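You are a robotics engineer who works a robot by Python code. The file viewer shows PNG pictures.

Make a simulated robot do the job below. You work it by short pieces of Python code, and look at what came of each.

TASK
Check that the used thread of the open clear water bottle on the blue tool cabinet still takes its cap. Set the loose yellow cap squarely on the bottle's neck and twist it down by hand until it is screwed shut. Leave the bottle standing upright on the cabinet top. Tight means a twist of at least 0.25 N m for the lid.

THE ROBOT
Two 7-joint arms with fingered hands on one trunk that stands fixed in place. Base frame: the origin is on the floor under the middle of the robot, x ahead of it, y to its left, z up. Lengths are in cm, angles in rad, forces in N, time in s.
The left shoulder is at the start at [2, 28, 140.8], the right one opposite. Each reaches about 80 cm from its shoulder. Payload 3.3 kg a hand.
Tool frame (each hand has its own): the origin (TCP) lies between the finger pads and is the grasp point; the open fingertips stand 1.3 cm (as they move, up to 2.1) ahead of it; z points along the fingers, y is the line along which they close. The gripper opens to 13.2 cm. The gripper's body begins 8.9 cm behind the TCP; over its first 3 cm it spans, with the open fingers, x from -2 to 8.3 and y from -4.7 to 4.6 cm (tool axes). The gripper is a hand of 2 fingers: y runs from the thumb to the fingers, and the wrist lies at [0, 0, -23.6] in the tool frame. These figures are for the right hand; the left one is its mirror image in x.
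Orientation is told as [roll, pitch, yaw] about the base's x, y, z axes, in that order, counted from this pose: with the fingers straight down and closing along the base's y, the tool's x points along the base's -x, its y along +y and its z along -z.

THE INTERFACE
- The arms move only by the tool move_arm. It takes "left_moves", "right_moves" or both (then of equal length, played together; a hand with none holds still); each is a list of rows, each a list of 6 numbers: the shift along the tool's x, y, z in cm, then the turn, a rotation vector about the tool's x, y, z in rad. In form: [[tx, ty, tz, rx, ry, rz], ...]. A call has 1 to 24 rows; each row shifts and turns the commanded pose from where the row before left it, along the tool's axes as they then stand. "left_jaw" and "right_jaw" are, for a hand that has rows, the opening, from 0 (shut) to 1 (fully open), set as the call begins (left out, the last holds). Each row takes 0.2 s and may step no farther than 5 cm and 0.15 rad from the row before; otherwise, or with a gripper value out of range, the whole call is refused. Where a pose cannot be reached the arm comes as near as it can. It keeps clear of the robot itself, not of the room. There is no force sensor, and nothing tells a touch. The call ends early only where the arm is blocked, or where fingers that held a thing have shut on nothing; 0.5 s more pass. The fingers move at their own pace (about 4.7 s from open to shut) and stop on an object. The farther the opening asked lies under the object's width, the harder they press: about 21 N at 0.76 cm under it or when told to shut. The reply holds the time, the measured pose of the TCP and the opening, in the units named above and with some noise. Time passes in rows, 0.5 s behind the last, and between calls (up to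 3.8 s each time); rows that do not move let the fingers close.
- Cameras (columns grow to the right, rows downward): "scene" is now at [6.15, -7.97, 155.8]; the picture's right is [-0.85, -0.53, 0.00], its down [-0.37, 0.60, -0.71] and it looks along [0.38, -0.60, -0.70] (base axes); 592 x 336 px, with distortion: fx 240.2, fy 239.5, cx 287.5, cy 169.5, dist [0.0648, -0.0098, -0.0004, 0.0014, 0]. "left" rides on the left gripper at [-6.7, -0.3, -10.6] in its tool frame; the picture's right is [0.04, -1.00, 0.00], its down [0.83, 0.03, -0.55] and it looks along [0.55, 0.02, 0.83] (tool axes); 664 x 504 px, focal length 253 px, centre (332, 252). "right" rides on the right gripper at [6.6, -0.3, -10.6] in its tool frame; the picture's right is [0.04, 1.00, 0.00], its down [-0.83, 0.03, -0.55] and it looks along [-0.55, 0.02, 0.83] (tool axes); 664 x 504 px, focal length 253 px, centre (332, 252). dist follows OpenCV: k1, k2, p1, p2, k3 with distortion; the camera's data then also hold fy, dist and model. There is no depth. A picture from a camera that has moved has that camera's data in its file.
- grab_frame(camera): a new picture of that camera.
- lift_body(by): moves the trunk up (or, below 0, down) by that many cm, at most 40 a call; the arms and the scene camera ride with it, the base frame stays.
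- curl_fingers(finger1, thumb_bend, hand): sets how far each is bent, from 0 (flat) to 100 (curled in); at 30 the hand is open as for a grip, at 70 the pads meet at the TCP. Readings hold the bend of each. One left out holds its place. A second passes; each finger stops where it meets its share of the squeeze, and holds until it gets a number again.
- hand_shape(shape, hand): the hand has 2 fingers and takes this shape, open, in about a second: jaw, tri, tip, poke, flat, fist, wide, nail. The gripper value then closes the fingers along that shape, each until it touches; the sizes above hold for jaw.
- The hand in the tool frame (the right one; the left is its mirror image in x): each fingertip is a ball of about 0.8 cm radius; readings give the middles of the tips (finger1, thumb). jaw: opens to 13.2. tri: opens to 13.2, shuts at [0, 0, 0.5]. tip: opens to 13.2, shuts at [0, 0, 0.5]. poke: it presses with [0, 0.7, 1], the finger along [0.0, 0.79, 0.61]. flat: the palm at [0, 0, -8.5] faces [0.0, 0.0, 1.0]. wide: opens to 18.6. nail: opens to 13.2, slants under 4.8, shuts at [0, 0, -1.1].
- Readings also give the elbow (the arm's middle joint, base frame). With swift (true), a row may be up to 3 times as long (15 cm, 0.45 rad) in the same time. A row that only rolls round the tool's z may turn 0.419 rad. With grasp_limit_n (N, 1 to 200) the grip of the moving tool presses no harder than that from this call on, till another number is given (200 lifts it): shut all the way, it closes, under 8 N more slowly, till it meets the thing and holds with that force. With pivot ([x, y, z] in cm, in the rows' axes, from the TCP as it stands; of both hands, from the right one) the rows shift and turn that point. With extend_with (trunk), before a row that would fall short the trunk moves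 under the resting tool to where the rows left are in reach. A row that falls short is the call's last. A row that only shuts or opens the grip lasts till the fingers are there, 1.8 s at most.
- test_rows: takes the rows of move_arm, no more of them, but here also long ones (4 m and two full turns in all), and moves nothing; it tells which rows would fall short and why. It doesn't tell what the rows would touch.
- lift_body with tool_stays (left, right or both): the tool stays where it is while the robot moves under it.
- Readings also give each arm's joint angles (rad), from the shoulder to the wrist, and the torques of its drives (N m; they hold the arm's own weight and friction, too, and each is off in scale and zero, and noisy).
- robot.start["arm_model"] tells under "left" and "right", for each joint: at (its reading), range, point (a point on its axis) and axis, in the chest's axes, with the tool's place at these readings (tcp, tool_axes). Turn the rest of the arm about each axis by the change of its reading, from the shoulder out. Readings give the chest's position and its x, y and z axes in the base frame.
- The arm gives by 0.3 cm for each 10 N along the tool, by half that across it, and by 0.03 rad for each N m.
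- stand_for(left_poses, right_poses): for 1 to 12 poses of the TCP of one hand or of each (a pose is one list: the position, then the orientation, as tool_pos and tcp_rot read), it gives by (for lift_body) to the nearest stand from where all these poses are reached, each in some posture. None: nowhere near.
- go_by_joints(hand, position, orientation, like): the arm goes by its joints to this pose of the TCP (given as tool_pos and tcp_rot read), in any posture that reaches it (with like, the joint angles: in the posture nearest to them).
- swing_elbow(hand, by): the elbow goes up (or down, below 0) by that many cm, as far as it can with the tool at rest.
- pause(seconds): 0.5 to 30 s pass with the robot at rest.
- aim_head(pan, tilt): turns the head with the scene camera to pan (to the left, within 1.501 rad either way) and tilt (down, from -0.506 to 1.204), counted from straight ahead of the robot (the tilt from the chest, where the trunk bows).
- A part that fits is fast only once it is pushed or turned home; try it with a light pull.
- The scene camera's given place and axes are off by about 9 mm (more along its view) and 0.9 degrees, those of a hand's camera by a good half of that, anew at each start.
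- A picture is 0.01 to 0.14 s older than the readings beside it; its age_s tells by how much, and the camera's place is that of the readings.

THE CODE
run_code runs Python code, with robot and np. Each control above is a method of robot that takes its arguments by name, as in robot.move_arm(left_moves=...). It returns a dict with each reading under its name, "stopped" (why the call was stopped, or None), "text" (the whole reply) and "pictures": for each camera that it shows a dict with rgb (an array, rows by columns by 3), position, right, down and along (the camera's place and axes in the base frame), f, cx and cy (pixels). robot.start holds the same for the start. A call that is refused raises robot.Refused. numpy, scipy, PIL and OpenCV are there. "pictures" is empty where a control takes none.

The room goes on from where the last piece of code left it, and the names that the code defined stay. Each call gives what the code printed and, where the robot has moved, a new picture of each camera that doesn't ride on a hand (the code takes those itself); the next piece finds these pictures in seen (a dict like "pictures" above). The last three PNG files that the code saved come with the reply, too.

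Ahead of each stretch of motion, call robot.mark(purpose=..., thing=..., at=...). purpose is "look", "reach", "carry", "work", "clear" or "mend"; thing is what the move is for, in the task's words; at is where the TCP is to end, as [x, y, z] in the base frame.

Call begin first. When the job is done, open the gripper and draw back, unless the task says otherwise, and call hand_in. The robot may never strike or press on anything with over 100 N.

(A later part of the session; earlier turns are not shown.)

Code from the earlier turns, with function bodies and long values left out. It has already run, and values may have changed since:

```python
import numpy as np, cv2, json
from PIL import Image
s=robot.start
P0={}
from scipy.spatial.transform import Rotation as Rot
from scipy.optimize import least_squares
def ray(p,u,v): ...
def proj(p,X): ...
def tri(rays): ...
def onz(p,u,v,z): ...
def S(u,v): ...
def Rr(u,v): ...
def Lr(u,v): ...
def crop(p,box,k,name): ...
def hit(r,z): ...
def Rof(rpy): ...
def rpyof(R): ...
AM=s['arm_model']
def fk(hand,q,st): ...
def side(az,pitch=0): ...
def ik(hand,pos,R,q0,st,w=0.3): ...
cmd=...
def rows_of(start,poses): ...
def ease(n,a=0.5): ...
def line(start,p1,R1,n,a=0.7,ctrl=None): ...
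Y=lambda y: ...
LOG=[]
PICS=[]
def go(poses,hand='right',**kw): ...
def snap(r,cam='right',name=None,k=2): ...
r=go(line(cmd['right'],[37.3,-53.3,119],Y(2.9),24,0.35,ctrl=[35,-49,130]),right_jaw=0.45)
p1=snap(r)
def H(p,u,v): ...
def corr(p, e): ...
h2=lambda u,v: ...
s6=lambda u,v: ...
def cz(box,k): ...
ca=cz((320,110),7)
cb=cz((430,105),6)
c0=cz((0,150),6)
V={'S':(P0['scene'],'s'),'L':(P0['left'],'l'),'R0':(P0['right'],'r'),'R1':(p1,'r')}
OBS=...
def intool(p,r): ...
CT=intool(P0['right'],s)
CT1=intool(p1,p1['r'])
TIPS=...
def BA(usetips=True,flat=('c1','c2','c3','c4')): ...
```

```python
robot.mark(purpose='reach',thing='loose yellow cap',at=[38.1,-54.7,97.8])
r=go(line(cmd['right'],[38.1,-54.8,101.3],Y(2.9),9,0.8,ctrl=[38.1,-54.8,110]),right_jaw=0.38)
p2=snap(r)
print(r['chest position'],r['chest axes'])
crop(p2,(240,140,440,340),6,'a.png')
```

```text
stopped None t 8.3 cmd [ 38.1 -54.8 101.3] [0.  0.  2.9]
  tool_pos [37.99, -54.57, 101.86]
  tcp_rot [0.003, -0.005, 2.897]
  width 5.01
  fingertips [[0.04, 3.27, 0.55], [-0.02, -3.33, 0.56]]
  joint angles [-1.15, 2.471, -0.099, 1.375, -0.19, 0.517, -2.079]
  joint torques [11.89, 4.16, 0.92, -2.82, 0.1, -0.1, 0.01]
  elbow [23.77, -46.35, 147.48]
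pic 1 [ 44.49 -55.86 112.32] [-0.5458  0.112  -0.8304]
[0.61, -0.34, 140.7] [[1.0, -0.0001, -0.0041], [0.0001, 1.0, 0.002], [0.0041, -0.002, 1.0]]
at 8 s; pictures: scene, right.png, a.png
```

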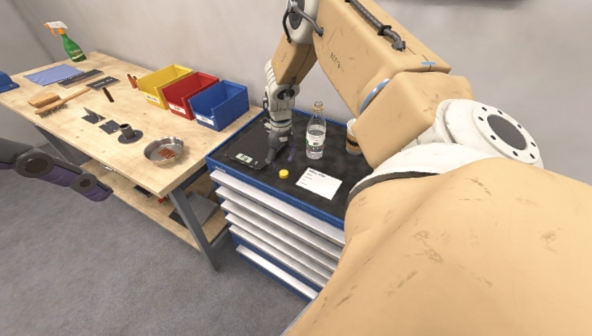

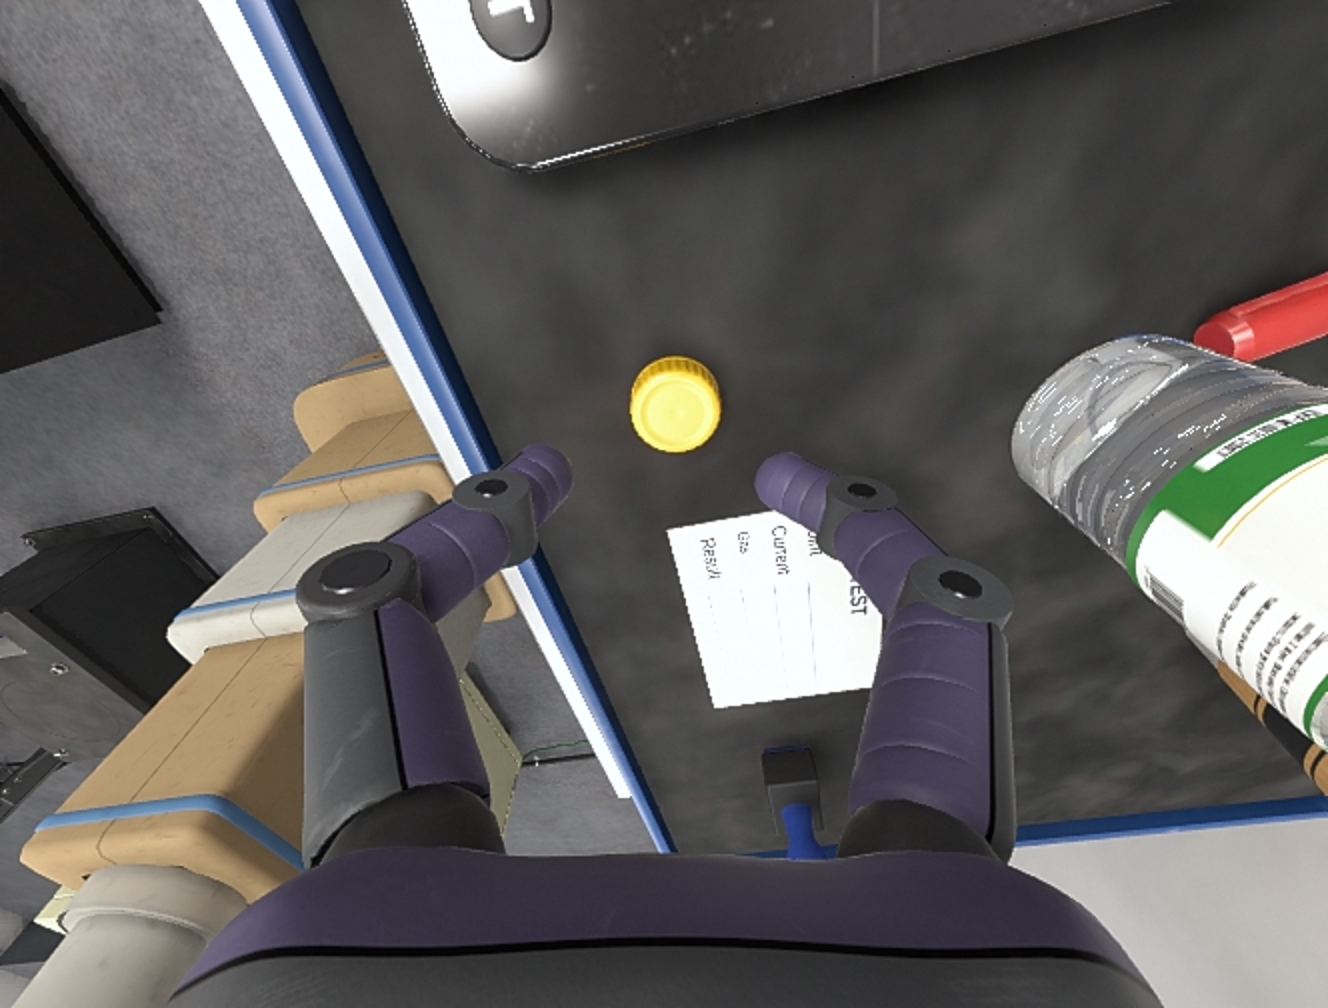

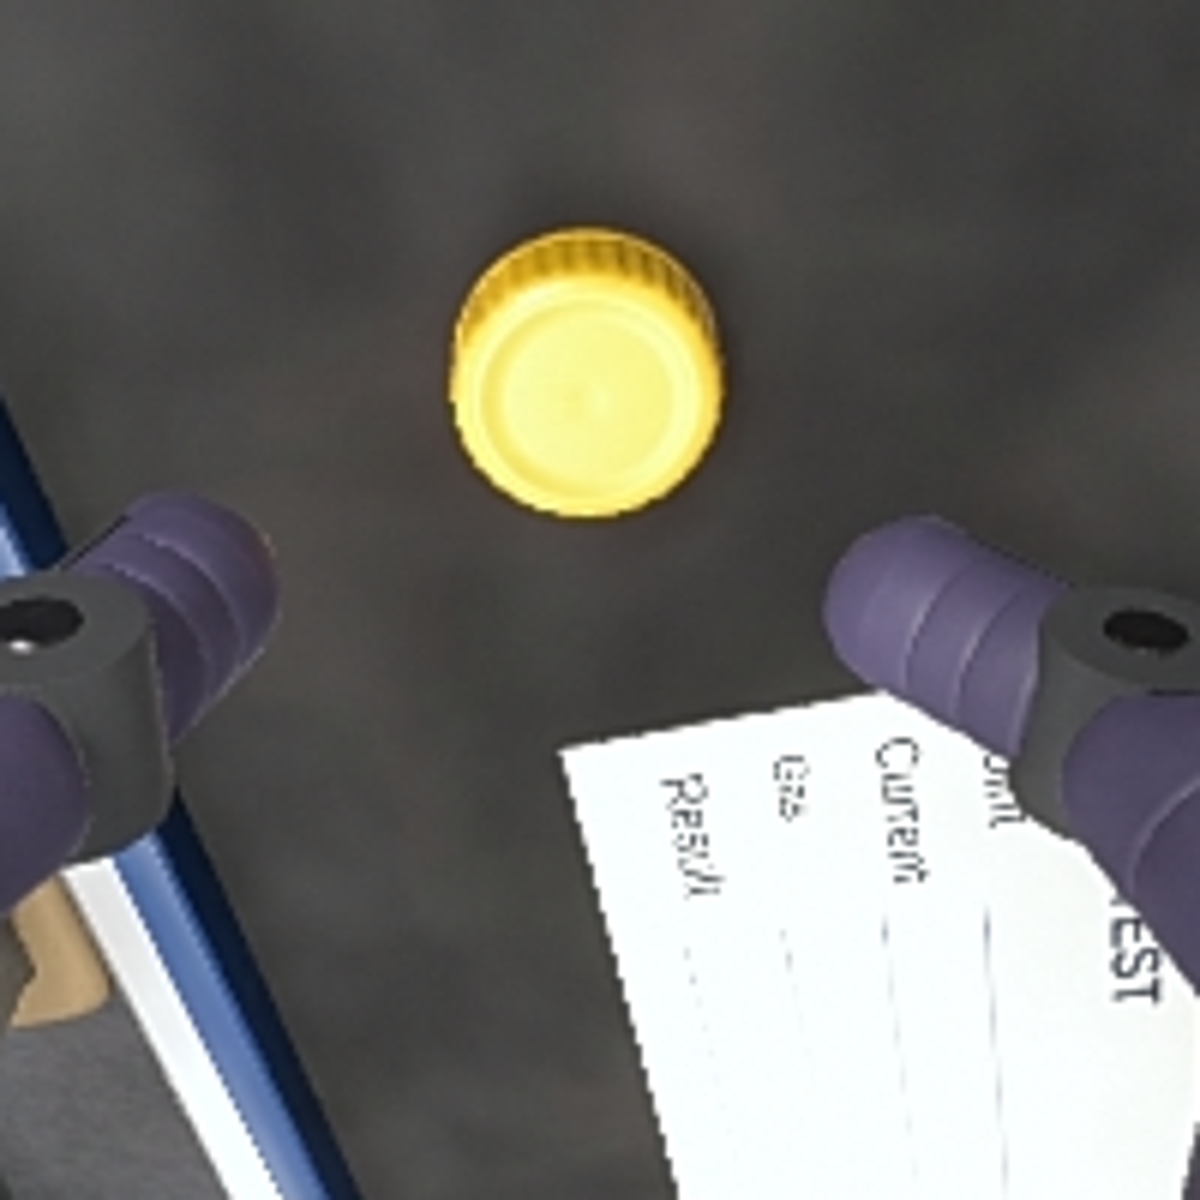

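```python
c2=cz((240,140),6)
ps_=[robot.grab_frame(camera='right')['pictures']['right'] for i in range(4)]
for p in ps_: print(p['position'],p['along'],p['right'])
V['R2']=(p2,'r')
OBS['c1']['R2']=c2(556,750);OBS['c2']['R2']=h2(716,708);OBS['cap']['R2']=c2(586,399)
E,X=BA(True)
c=corr(p2,E['r']);z=X['cap'][2]
print(np.linalg.norm(onz(c,*c2(450,390),z-.15)-onz(c,*c2(724,390),z-.15)))
print(onz(c,*c2(586,225),X['c1'][2]),onz(c,*c2(586,519),z-.05))
print(robot.test_rows(right_moves=rows_of(cmd['right'],line(cmd['right'],[38.1,-54.9,97.3],Y(2.9),4,0.8)))['text'])
print(fk('right',r['right_joint angles'],r)[0])
```

```text
[ 44.49 -55.86 112.32] [-0.5458  0.112  -0.8304] [-0.2025 -0.9793  0.001 ]
[ 44.49 -55.86 112.32] [-0.5458  0.112  -0.8304] [-0.2025 -0.9793  0.001 ]
[ 44.49 -55.86 112.32] [-0.5458  0.112  -0.8304] [-0.2025 -0.9793  0.001 ]
[ 44.49 -55.86 112.32] [-0.5458  0.112  -0.8304] [-0.2025 -0.9793  0.001 ]
cost 24.84373672381526 46
s [-0.116  0.333 -0.453 -0.006 -0.008  0.014] [0.532 0.538 0.456 0.007 0.007 0.006]
l [-0.055 -0.323  0.479  0.001 -0.    -0.009] [0.307 0.327 0.422 0.005 0.005 0.005]
r [-0.12   0.179 -1.136  0.004  0.002  0.003] [0.089 0.096 0.155 0.003 0.003 0.004]
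c1 [ 32.48 -53.28  96.16] [0.09 0.08 0.19]
c2 [ 19.76 -53.48  96.17] [0.12 0.11 0.19]
c3 [ 19.89 -62.49  96.17] [0.14 0.14 0.19]
c4 [ 32.57 -62.42  96.17] [0.13 0.11 0.19]
cap [ 38.13 -54.8   97.4 ] [0.09 0.08 0.21]
mouth [ 34.23 -70.02 117.2 ] [0.15 0.16 0.17]
stamp [ 12.04 -57.13 102.88] [0.18 0.23 0.32]
k1 [ 9.00e-02 -4.74e+01  9.64e+01] [0.48 0.33 0.48]
k2 [ 66.3  -46.73  97.79] [2.7  1.29 2.62]
k3 [ 65.28 -89.06  99.41] [6.96 8.61 6.6 ]
[-0.17  0.58 -0.15 -0.26  0.   -0.19]
3.106638054231615
[ 39.71 -55.18  96.16] [ 36.64 -54.55  97.35]
right hand would fall short: row 1, 2, 3, 4 (row 1: joint 1 at its end (1 is at the shoulder); short by 0.6 cm and 0.0 rad; another posture of the arm reaches the last pose; with extend_with the robot looks for a place from which the rows are in reach)
right fingertips at the last pose, as now bent (base frame): [[37.1, -57.9, 97.4], [38.7, -51.5, 97.4]]
[ 37.96667725 -54.4695166  102.10396177]
at 8 s; pictures: scene
```

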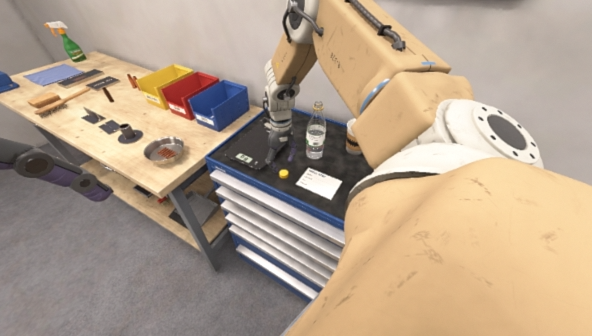

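```python
lo,hi=np.array(AM['right']['range']).T
def scan(pos,R,dz,q0):
    st=dict(r);st['chest position']=np.array(r['chest position'])+[0,0,dz]
    print('pos',pos,'dz',dz)
    for q5 in [-1.2,-.8,-.5,-.2,.1,.4,.8]:
        def f(q):
            p,Rq,_,_=fk('right',q,st);return np.r_[p-pos,30*Rot.from_matrix(Rq@R.T).as_rotvec(),10*(q[4]-q5)]
        o=least_squares(f,q0);print('  ',o.x.round(2),round(o.cost,3),'margin',np.minimum(o.x-lo,hi-o.x).min().round(2),fk('right',o.x,st)[2][3].round(1))
q0=np.array(r['right_joint angles'])
for dz in [0,-8]:
    scan(np.array([38.1,-54.8,97.5]),Y(2.9),dz,q0)
    scan(np.array([34.2,-70,117.3]),Y(2.9),dz,q0)
    scan(np.array([34.2,-70,123]),Y(2.9),dz,q0)
```

```text
pos [ 38.1 -54.8  97.5] dz 0
   [-1.87  2.15  1.48  0.97 -1.2   0.06 -2.91] 0.0 margin -0.71 [ 19.7 -51.  135.2]
   [-1.51  2.22  0.69  1.14 -0.8   0.35 -2.56] 0.0 margin -0.36 [ 21.4 -50.3 139.8]
   [-1.38  2.32  0.31  1.21 -0.5   0.45 -2.33] 0.0 margin -0.23 [ 23.  -48.8 141.9]
   [-1.34  2.44  0.03  1.24 -0.2   0.5  -2.11] 0.0 margin -0.19 [ 24.6 -46.9 143.1]
   [-1.35  2.55 -0.21  1.25  0.1   0.5  -1.9 ] 0.0 margin -0.2 [ 26.2 -44.8 143.2]
   [-1.4   2.66 -0.44  1.22  0.4   0.47 -1.68] 0.0 margin -0.25 [ 27.6 -42.7 142.4]
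   [-1.53  2.78 -0.75  1.14  0.8   0.35 -1.38] 0.0 margin -0.38 [ 29.  -40.1 139.8]
pos [ 34.2 -70.  117.3] dz 0
   [-1.38  2.33  0.1   0.22 -1.19  1.32 -3.3 ] 0.04 margin -0.29 [ 22.7 -49.1 141.7]
   [-1.01  2.27 -0.08  0.73 -0.8   1.08 -2.88] 0.0 margin 0.12 [ 19.7 -50.5 148.2]
   [-0.92  2.3  -0.27  0.86 -0.5   1.08 -2.63] 0.0 margin 0.23 [ 19.  -50.4 149.9]
   [-0.89  2.33 -0.43  0.92 -0.2   1.09 -2.4 ] 0.0 margin 0.24 [ 18.9 -50.1 150.7]
   [-0.91  2.35 -0.56  0.93  0.1   1.09 -2.17] 0.0 margin 0.22 [ 19.  -49.9 150.8]
   [-0.95  2.35 -0.67  0.88  0.4   1.09 -1.95] 0.0 margin 0.21 [ 19.3 -50.  150.2]
   [-1.04  2.32 -0.77  0.73  0.8   1.08 -1.62] 0.0 margin 0.11 [ 19.2 -50.8 148.2]
pos [ 34.2 -70.  123. ] dz 0
   [-1.27  2.37 -0.17  0.22 -1.18  1.53 -3.3 ] 0.132 margin -0.29 [ 22.7 -48.9 144.2]
   [-0.92  2.35 -0.24  0.68 -0.8   1.25 -2.9 ] 0.0 margin 0.1 [ 19.9 -49.3 150.6]
   [-0.83  2.36 -0.38  0.82 -0.5   1.22 -2.64] 0.0 margin 0.2 [ 18.9 -49.3 152.4]
   [-0.79  2.38 -0.52  0.88 -0.2   1.22 -2.4 ] 0.0 margin 0.18 [ 18.4 -49.2 153.2]
   [-0.79  2.39 -0.63  0.89  0.1   1.22 -2.17] 0.0 margin 0.17 [ 18.3 -49.2 153.3]
   [-0.82  2.38 -0.72  0.85  0.4   1.22 -1.94] 0.0 margin 0.18 [ 18.3 -49.5 152.7]
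   [-0.9   2.32 -0.77  0.68  0.8   1.25 -1.6 ] 0.0 margin 0.24 [ 18.1 -50.8 150.6]
pos [ 38.1 -54.8  97.5] dz -8
   [-1.38  2.09  0.98  1.22 -1.2   0.23 -2.72] 0.0 margin -0.23 [ 18.8 -52.2 134.3]
   [-1.11  2.24  0.37  1.34 -0.8   0.45 -2.46] 0.0 margin 0.04 [ 20.3 -50.4 138.7]
   [-1.04  2.36  0.07  1.39 -0.5   0.53 -2.27] 0.0 margin 0.11 [ 21.8 -48.4 140.9]
   [-1.03  2.49 -0.16  1.42 -0.2   0.56 -2.09] 0.0 margin 0.08 [ 23.4 -46.2 142. ]
   [-1.07  2.6  -0.36  1.42  0.1   0.57 -1.91] 0.0 margin -0.04 [ 25.1 -43.9 142.2]
   [-1.14  2.71 -0.56  1.4   0.4   0.54 -1.73] 0.0 margin -0.14 [ 26.8 -41.7 141.3]
   [-1.28  2.83 -0.83  1.34  0.8   0.45 -1.48] 0.0 margin -0.26 [ 28.8 -39.  138.7]
pos [ 34.2 -70.  117.3] dz -8
   [-1.22  2.38 -0.28  0.22 -1.17  1.61 -3.3 ] 0.267 margin -0.29 [ 22.6 -48.8 137.2]
   [-0.92  2.38 -0.3   0.62 -0.8   1.34 -2.91] 0.0 margin 0.09 [ 20.2 -48.9 143. ]
   [-0.81  2.39 -0.42  0.78 -0.5   1.29 -2.65] 0.0 margin 0.18 [ 18.9 -48.9 145. ]
   [-0.76  2.4  -0.54  0.85 -0.2   1.28 -2.41] 0.0 margin 0.16 [ 18.3 -48.8 145.9]
   [-0.76  2.41 -0.65  0.86  0.1   1.28 -2.17] 0.0 margin 0.16 [ 18.1 -48.9 146. ]
   [-0.78  2.39 -0.73  0.81  0.4   1.28 -1.93] 0.0 margin 0.18 [ 18.  -49.4 145.4]
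   [-0.86  2.31 -0.75  0.62  0.8   1.34 -1.59] 0.0 margin 0.25 [ 17.6 -50.9 143. ]
pos [ 34.2 -70.  123. ] dz -8
   [-1.12  2.42 -0.51  0.22 -1.13  1.78 -3.29] 1.233 margin -0.29 [ 22.2 -48.4 139.7]
   [-1.09  2.39 -0.48  0.21 -0.8   1.76 -2.98] 0.0 margin 0.02 [ 21.6 -49.  139.9]
   [-0.81  2.43 -0.51  0.61 -0.5   1.5  -2.68] 0.0 margin 0.13 [ 19.5 -48.1 145.5]
   [-0.74  2.43 -0.59  0.7  -0.2   1.46 -2.42] 0.0 margin 0.13 [ 18.3 -48.3 146.7]
   [-0.72  2.42 -0.66  0.72  0.1   1.46 -2.17] 0.0 margin 0.15 [ 17.6 -48.7 146.9]
   [-0.73  2.38 -0.7   0.65  0.4   1.48 -1.91] 0.0 margin 0.19 [ 17.2 -49.5 146.1]
   [-0.96  2.2  -0.36  0.21  0.8   1.76 -1.52] 0.0 margin 0.18 [ 17.3 -52.2 139.9]
at 8 s; pictures: none, as the robot has not moved
```

```python
robot.mark(purpose='reach',thing='loose yellow cap',at=[38.1,-54.8,97.6])
r=robot.lift_body(by=-7.5,tool_stays='right');LOG.append(r);print(r['text'])
print(robot.test_rows(right_moves=[[0,0,0,0,0,0]])['text'])
print(robot.test_rows(right_moves=[[0,0,2,0,0,0],[0,0,2.4,0,0,0]])['text'])
p3=snap(r);crop(p3,(240,140,440,340),6,'a.png')
print(proj(corr(p3,E['r']),X['cap']),(proj(corr(p3,E['r']),[X['cap'],X['c1']])-[240,140]+.5)*6)
```

```text
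t: 10.1
left_tool_pos: [28.33, -3.09, 132.53]
left_tcp_rot: [0.003, 0.001, 0.0]
left_width: 13.19
left_shape: jaw
left_bend: [30.0, 30.0]
left_fingertips: [[0.05, 7.38, 0.52], [-0.04, -7.46, 0.53]]
left_joint angles: [2.848, -0.274, -2.147, 1.386, -0.483, 1.344, -1.026]
left_joint torques: [6.16, 7.8, 0.81, -3.86, -0.11, -0.18, 0.04]
left_elbow: [11.71, 18.01, 159.02]
right_tool_pos: [37.86, -54.61, 101.97]
right_tcp_rot: [0.001, -0.003, 2.897]
right_width: 5.01
right_shape: jaw
right_bend: [55.0, 55.0]
right_fingertips: [[0.04, 3.27, 0.55], [-0.02, -3.33, 0.56]]
right_joint angles: [-0.883, 2.503, -0.195, 1.492, -0.272, 0.606, -2.114]
right_joint torques: [10.65, 6.18, 1.59, -3.76, 0.14, -0.08, 0.05]
right_elbow: [21.63, -45.71, 145.61]
trunk travel left (down, up): [-61.4, 14.7]
chest position: [0.42, -0.24, 133.37]
chest axes: [[1.0, 0.0, -0.0068], [0.0, 1.0, 0.0025], [0.0068, -0.0025, 1.0]]
head pan, tilt: [-1.012, 0.777]
every row is in reach
right fingertips at the last pose, as now bent (base frame): [[37.1, -57.9, 101.4], [38.7, -51.4, 101.4]]
every row is in reach
right fingertips at the last pose, as now bent (base frame): [[37.1, -57.9, 97.0], [38.7, -51.4, 97.0]]
pic 2 [ 44.29 -55.91 112.48] [-0.5436  0.1131 -0.8317]
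[[335.63034911 203.62200481]] [[576.78209467 384.73202886]
 [549.0702034  739.16851265]]
at 10 s; pictures: scene, right.png, a.png
```

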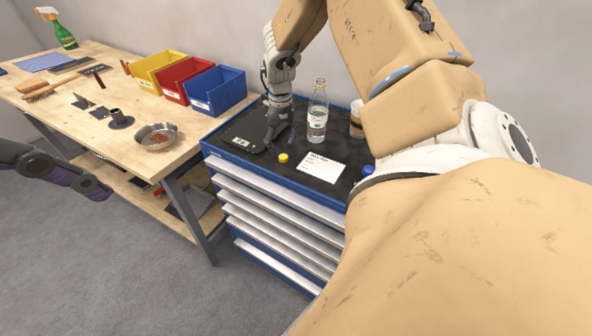

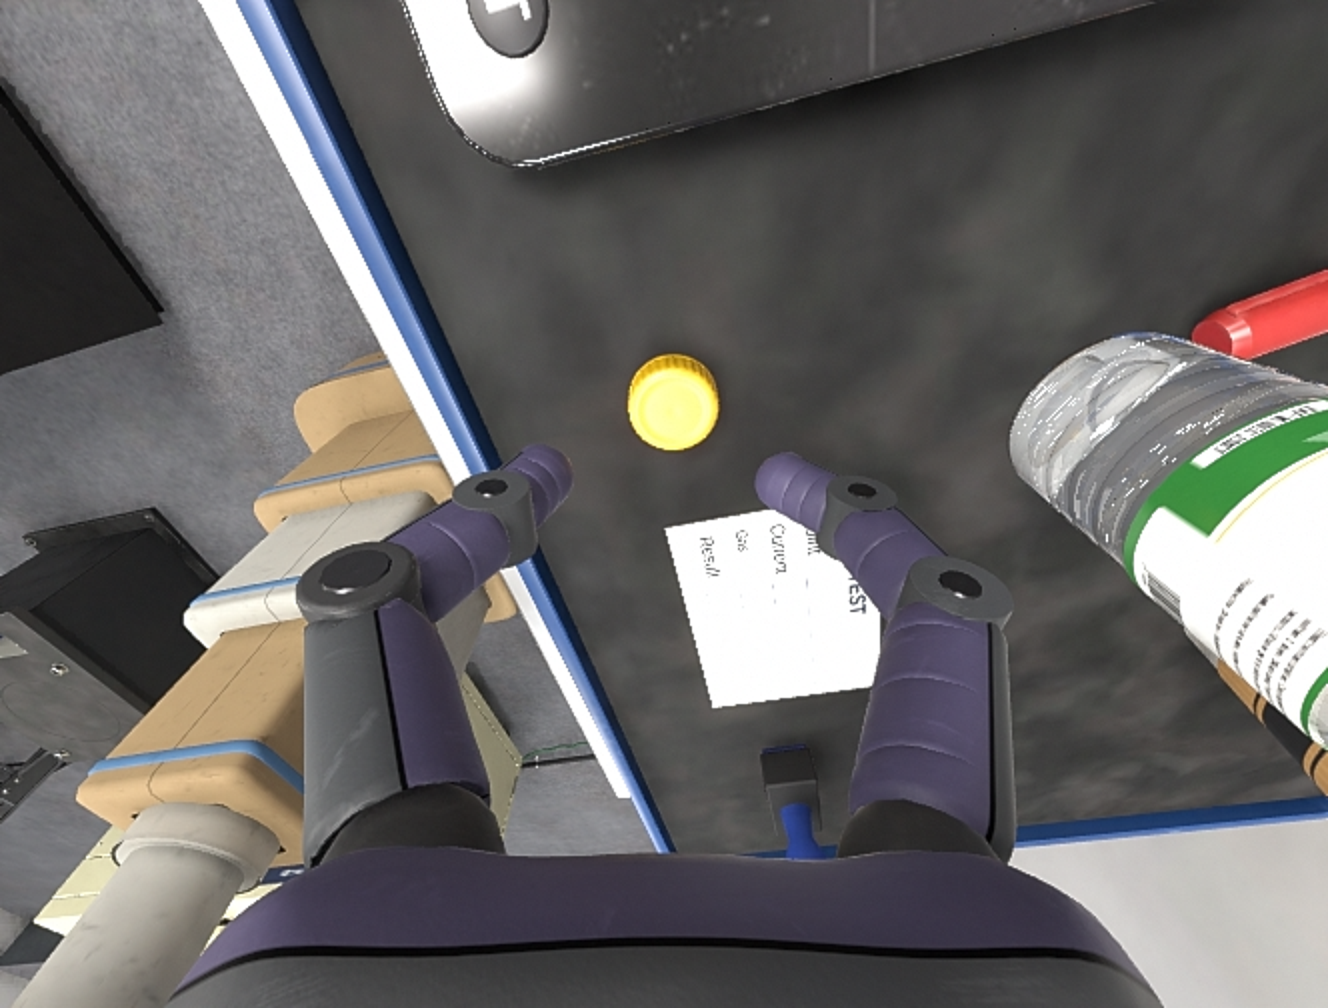

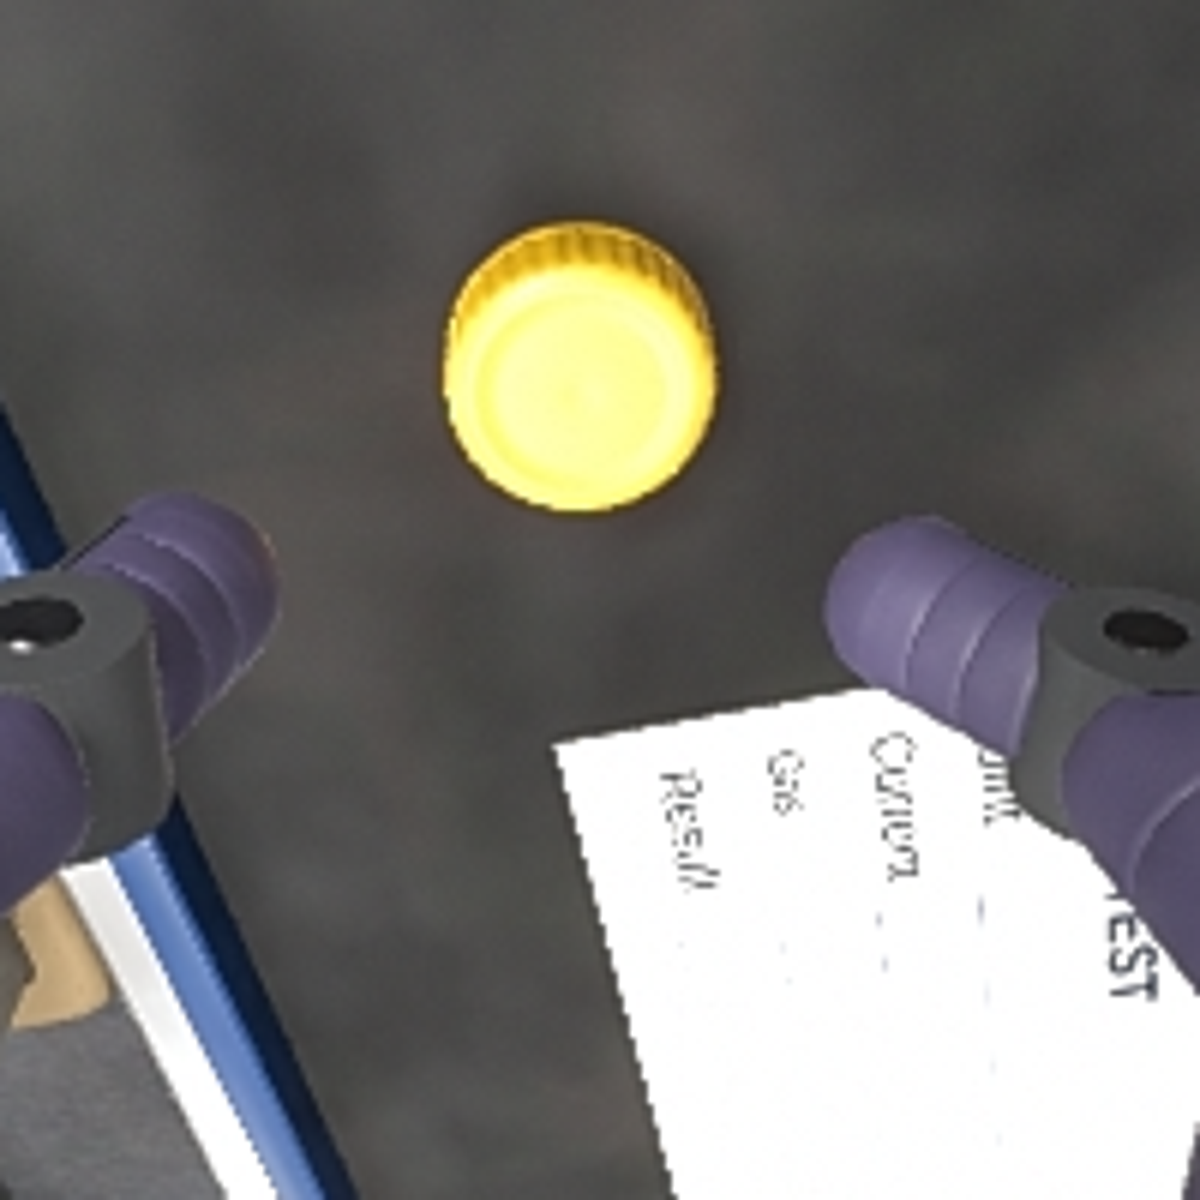

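```python
cmd['right']=[np.array([37.91,-54.63,101.94]),Rof([0.002,-0.003,2.897])]
r=go(line(cmd['right'],[38.1,-54.8,97.55],Y(2.9),5,0.9,ctrl=[38.1,-54.8,99.5]),right_jaw=0.31)
p4=snap(r);crop(p4,(240,140,440,340),6,'a.png')
print((proj(corr(p4,E['r']),[X['cap'],X['c1']])-[240,140]+.5)*6)
```

```text
stopped None t 11.6 cmd [ 38.1  -54.8   97.55] [0.  0.  2.9]
  tool_pos [38.09, -54.82, 97.55]
  tcp_rot [-0.007, -0.002, 2.901]
  width 4.07
  fingertips [[0.0, 2.76, 0.5], [0.03, -2.88, 0.43]]
  joint angles [-1.031, 2.421, -0.047, 1.414, -0.347, 0.543, -2.185]
  joint torques [11.8, 5.55, 1.57, -2.9, 0.16, -0.12, 0.04]
  elbow [22.39, -47.19, 142.04]
pic 3 [ 44.63 -56.1  108.1 ] [-0.5411  0.113  -0.8333]
[[571.74580288 617.81604771]
 [536.47523558 986.02187097]]
at 12 s; pictures: scene, right.png, a.png
```

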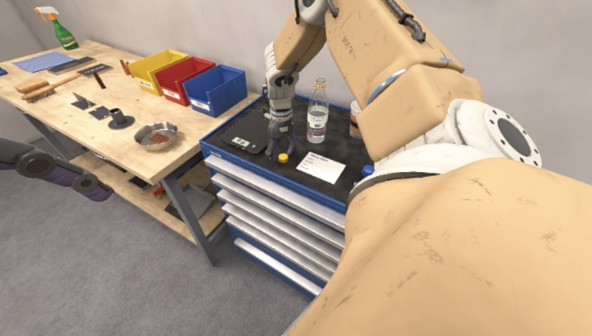

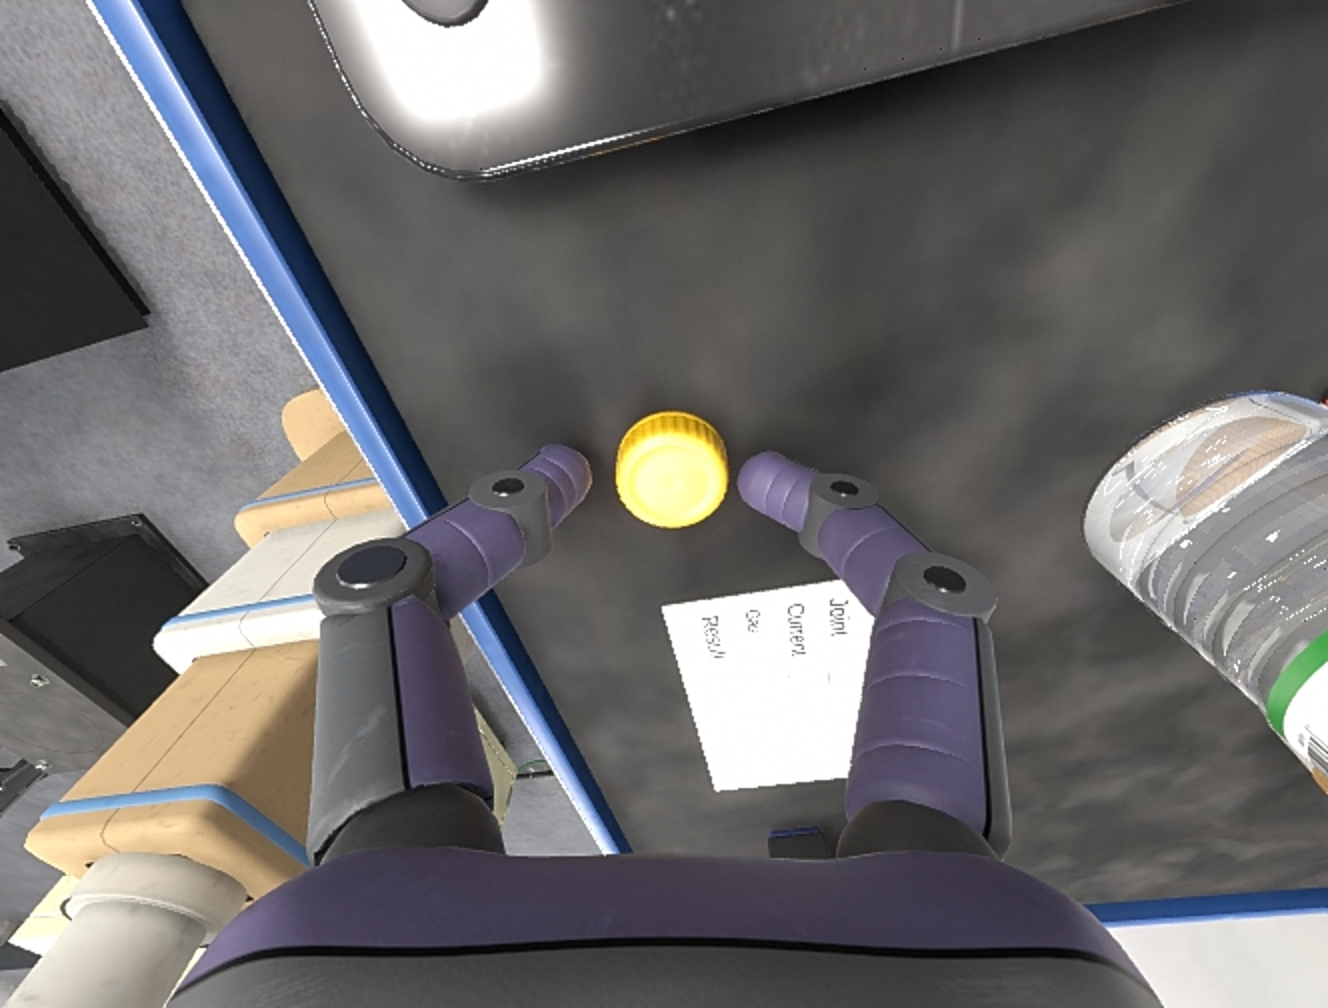

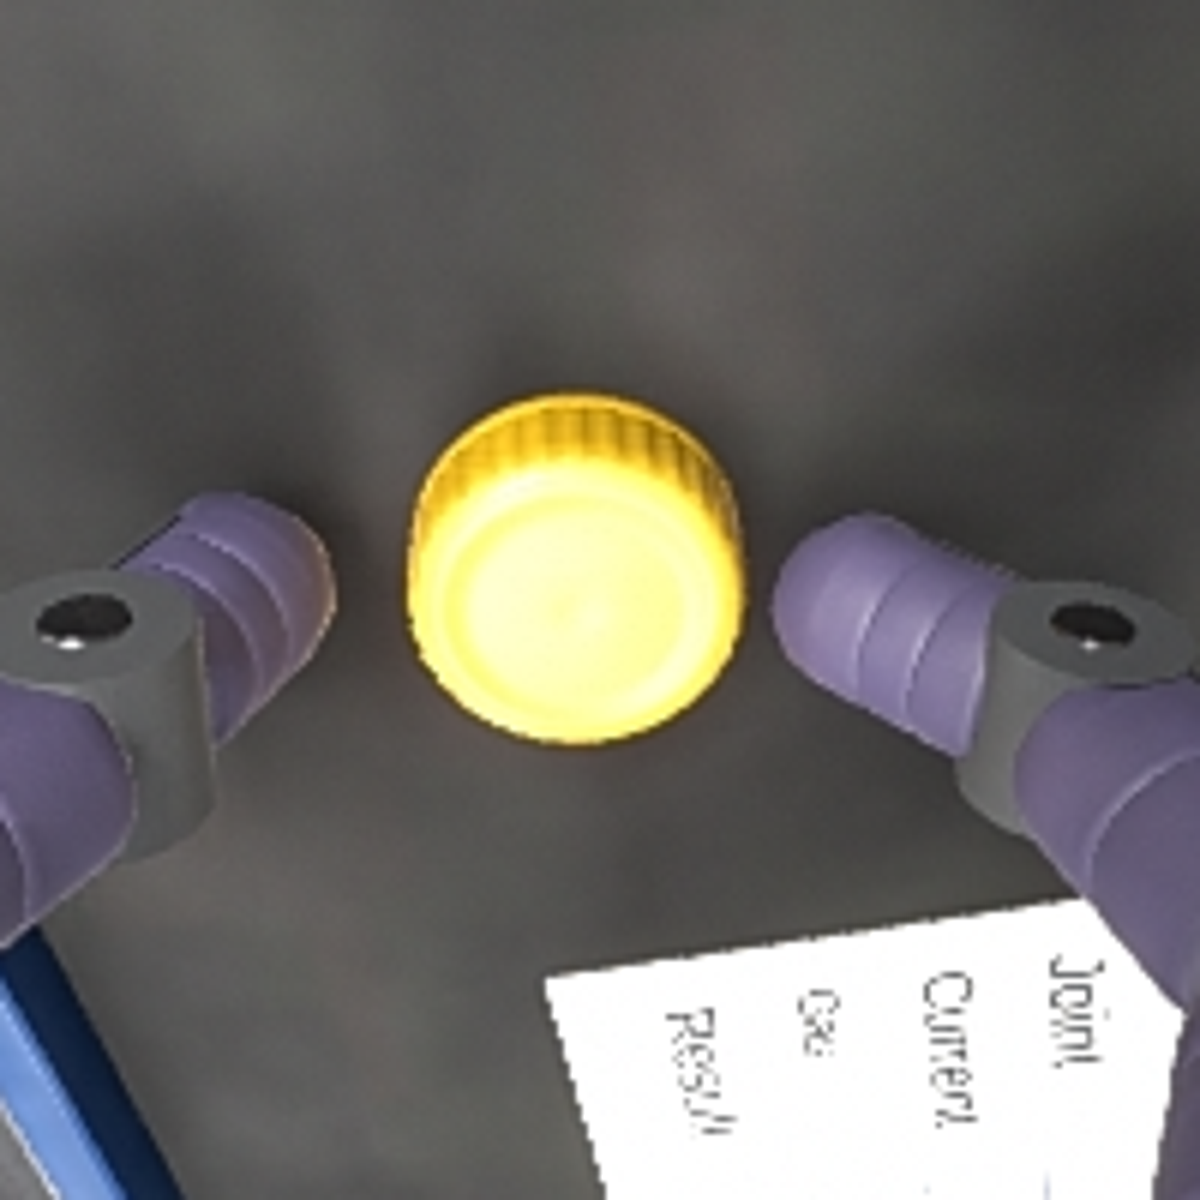

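```python
V['R3']=(p3,'r');V['R4']=(p4,'r')
OBS['c1']['R3']=c2(550,744);OBS['c2']['R3']=h2(712.5,708);OBS['cap']['R3']=c2(580,393)
OBS['c1']['R4']=c2(543,978);OBS['c2']['R4']=h2(716.5,791);OBS['cap']['R4']=c2(575,610)
TIPS+=[([0,2.8,.5],c2(771,610)),([0,-2.87,.5],c2(337,595))]
E,X=BA(True)
def circ(c,rad,n=90,R=np.eye(3)):
    a=np.linspace(0,2*np.pi,n);return np.array(c)+(np.stack([np.cos(a),np.sin(a),0*a],1)*rad)@R.T
def overlay(p,box,k,curves,name,e=None):
    im=np.array(Image.fromarray(p['rgb']).crop(box).resize(((box[2]-box[0])*k,(box[3]-box[1])*k),Image.BICUBIC))
    c=corr(p,E['r'] if e is None else e)
    for i,cv in enumerate(curves):
        for u in (proj(c,cv)-box[:2]+.5)*k-.5: cv2.circle(im,tuple(int(round(x)) for x in u),1,[(255,0,0),(0,0,255),(0,255,0),(255,0,255)][i%4],-1)
    Image.fromarray(im).save(name)
cc=X['cap'];overlay(p4,(280,190,390,280),10,[circ(cc,1.45),circ([cc[0],cc[1],X['c1'][2]],1.56)],'a.png')
print(Rof(r['right_tcp_rot']).T@(cc-r['right_tool_pos']))
```

```text
cost 30.750809841825884 60
s [-0.121  0.339 -0.483 -0.006 -0.007  0.014] [0.531 0.538 0.447 0.007 0.007 0.006]
l [-0.066 -0.319  0.484  0.001 -0.    -0.009] [0.306 0.326 0.42  0.005 0.005 0.005]
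r [-0.134  0.19  -1.132  0.005  0.002  0.003] [0.075 0.093 0.148 0.003 0.003 0.004]
c1 [ 32.47 -53.3   96.12] [0.09 0.06 0.17]
c2 [ 19.73 -53.48  96.14] [0.11 0.1  0.17]
c3 [ 19.87 -62.51  96.14] [0.13 0.13 0.17]
c4 [ 32.56 -62.44  96.13] [0.12 0.09 0.17]
cap [ 38.11 -54.81  97.37] [0.09 0.06 0.18]
mouth [ 34.22 -70.02 117.19] [0.15 0.14 0.17]
stamp [ 12.02 -57.14 102.86] [0.18 0.23 0.31]
k1 [ 6.000e-02 -4.740e+01  9.636e+01] [0.48 0.32 0.48]
k2 [ 66.32 -46.75  97.72] [2.7  1.28 2.62]
k3 [ 65.19 -88.99  99.44] [6.93 8.56 6.58]
[-0.1   0.53 -0.07 -0.33  0.01 -0.18 -0.3   0.03]
[ 0.02143617 -0.01753772  0.18266703]
at 12 s; pictures: a.png
```

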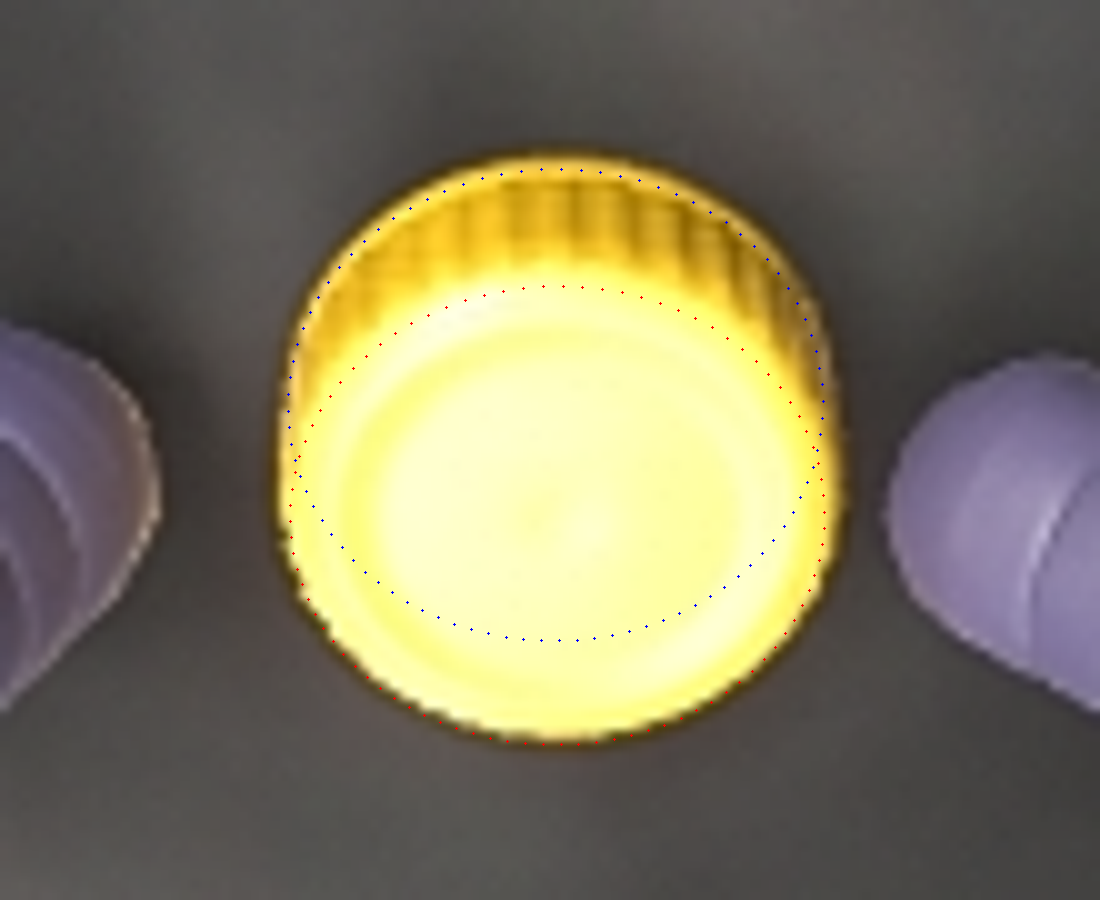

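```python
tgt=cmd['right'][0]+cmd['right'][1]@[0,0.12,0.22]
robot.mark(purpose='reach',thing='loose yellow cap',at=[float(v) for v in tgt])
r=go([(tgt,Y(2.9))])
r=go([(tgt,Y(2.9))],right_jaw=0.0)
p5=snap(r);crop(p5,(240,140,440,340),6,'a.png')
```

```text
stopped None t 12.1 cmd [ 38.07 -54.92  97.33] [0.  0.  2.9]
  tool_pos [37.97, -54.86, 97.32]
  tcp_rot [-0.005, -0.002, 2.902]
  width 4.07
  fingertips [[0.03, 2.71, 0.53], [0.03, -2.88, 0.43]]
  joint angles [-1.035, 2.419, -0.049, 1.41, -0.344, 0.541, -2.185]
  joint torques [10.15, 5.19, 1.83, -3.32, 0.21, -0.16, 0.05]
  elbow [22.41, -47.37, 141.73]
stopped None t 13.3 cmd [ 38.07 -54.92  97.33] [0.  0.  2.9]
  tool_pos [37.97, -54.99, 97.37]
  tcp_rot [0.0, -0.002, 2.902]
  width 2.76
  fingertips [[0.0, 2.23, 0.58], [0.01, -1.88, 0.43]]
  joint angles [-1.038, 2.423, -0.049, 1.408, -0.346, 0.539, -2.183]
  joint torques [10.42, 4.94, 1.91, -2.51, 0.38, 0.04, 0.0]
  elbow [22.08, -47.29, 142.09]
pic 4 [ 44.56 -56.25 107.86] [-0.5439  0.1105 -0.8318]
at 13 s; pictures: scene, right.png, a.png
```

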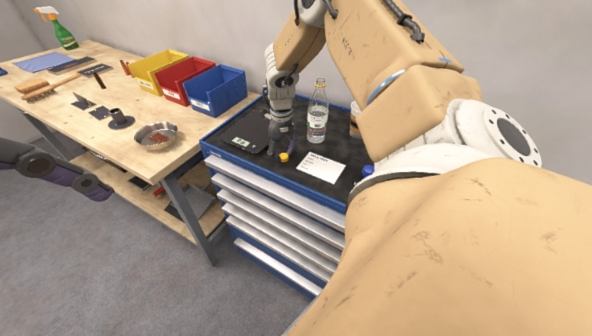

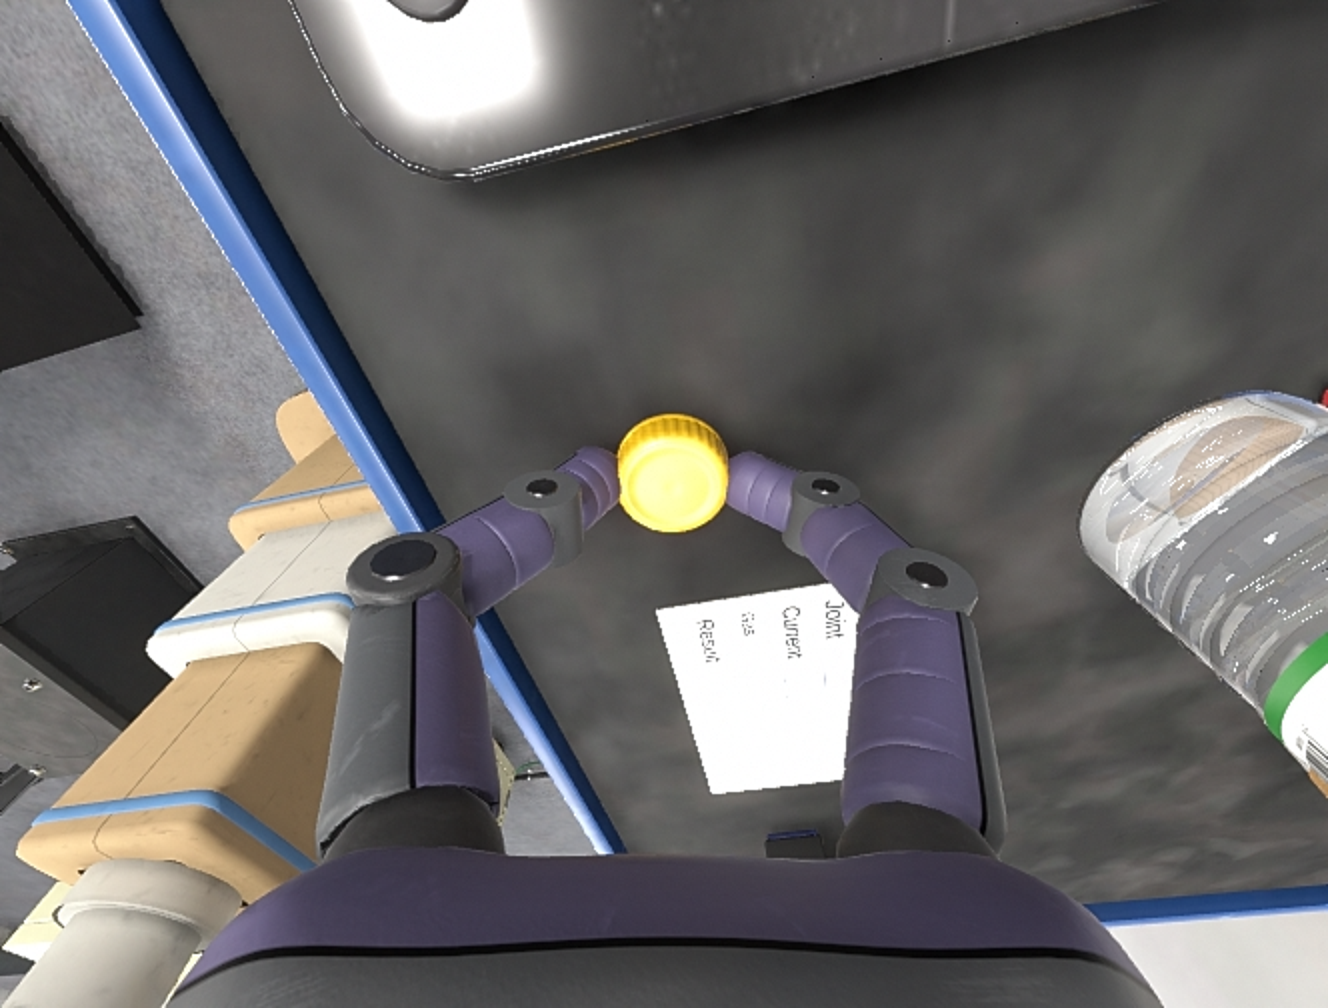

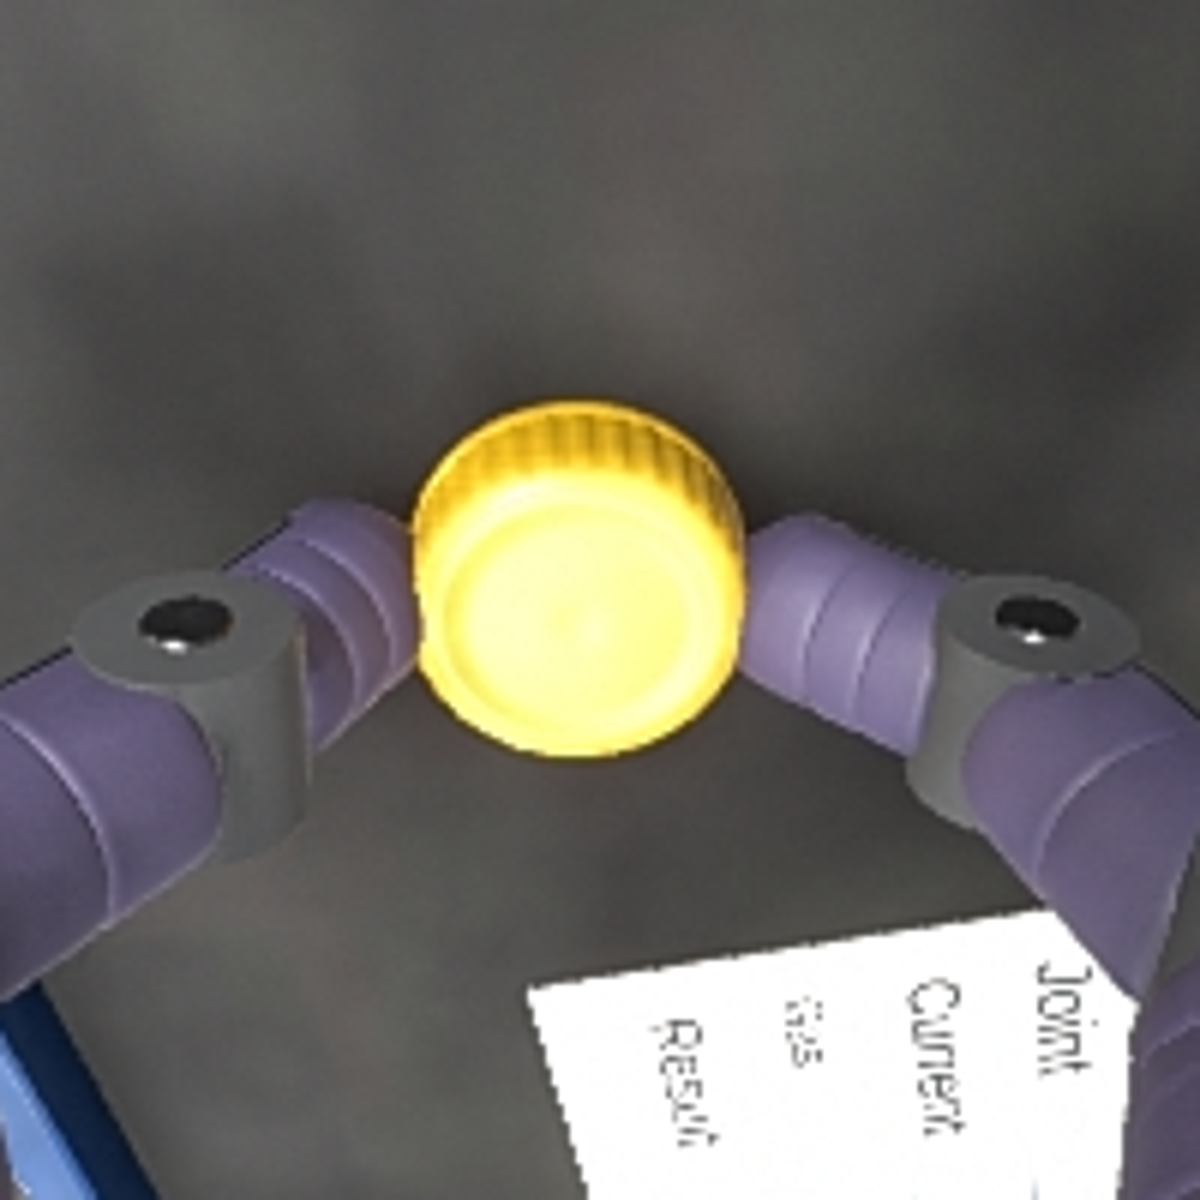

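```python
ps=line(cmd['right'],[34.2,-69.85,122.3],Y(3.2),18,0.9,ctrl=[38.1,-54.9,126])
t=robot.test_rows(right_moves=rows_of(cmd['right'],ps))['text'];print(t)
if t.startswith('every'):
    robot.mark(purpose='carry',thing='loose yellow cap',at=[34.2,-69.9,117.7])
    r=go(ps);print([l for l in r['text'].split('\n') if 'allow' in l or 'chest' in l])
    p6=snap(r);crop(p6,(240,120,440,320),6,'a.png')
    sc6=snap(r,'scene','b.png');crop(sc6,(260,30,380,160),8,'b.png')
```

```text
every row is in reach
right fingertips at the last pose, as now bent (base frame): [[34.3, -72.1, 121.7], [34.1, -68.0, 121.8]]
stopped None t 17.6 cmd [ 34.2  -69.85 122.3 ] [ 0.     0.    -3.083]
  tool_pos [34.15, -70.04, 122.33]
  tcp_rot [0.001, 0.002, -3.084]
  width 2.76
  fingertips [[0.0, 2.23, 0.58], [0.01, -1.88, 0.43]]
  joint angles [-0.714, 2.443, -0.585, 0.777, -0.23, 1.4, -2.733]
  joint torques [9.83, 10.87, 0.31, -5.12, 0.04, -0.07, 0.04]
  elbow [18.31, -47.79, 147.83]
["right joints allow a turn about the tool's z of: [6.283, -1.222]", 'chest position: [0.53, -0.44, 133.42]', 'chest axes: [[1.0, 0.0, -0.0066], [0.0, 1.0, 0.0029], [0.0066, -0.0029, 1.0]]']
pic 5 [ 40.76 -69.22 132.84] [-0.5492 -0.052  -0.8341]
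pic 6 [  6.35  -8.14 148.35] [ 0.3758 -0.6025 -0.7041]
at 18 s; pictures: scene, right.png, a.png, b.png
```

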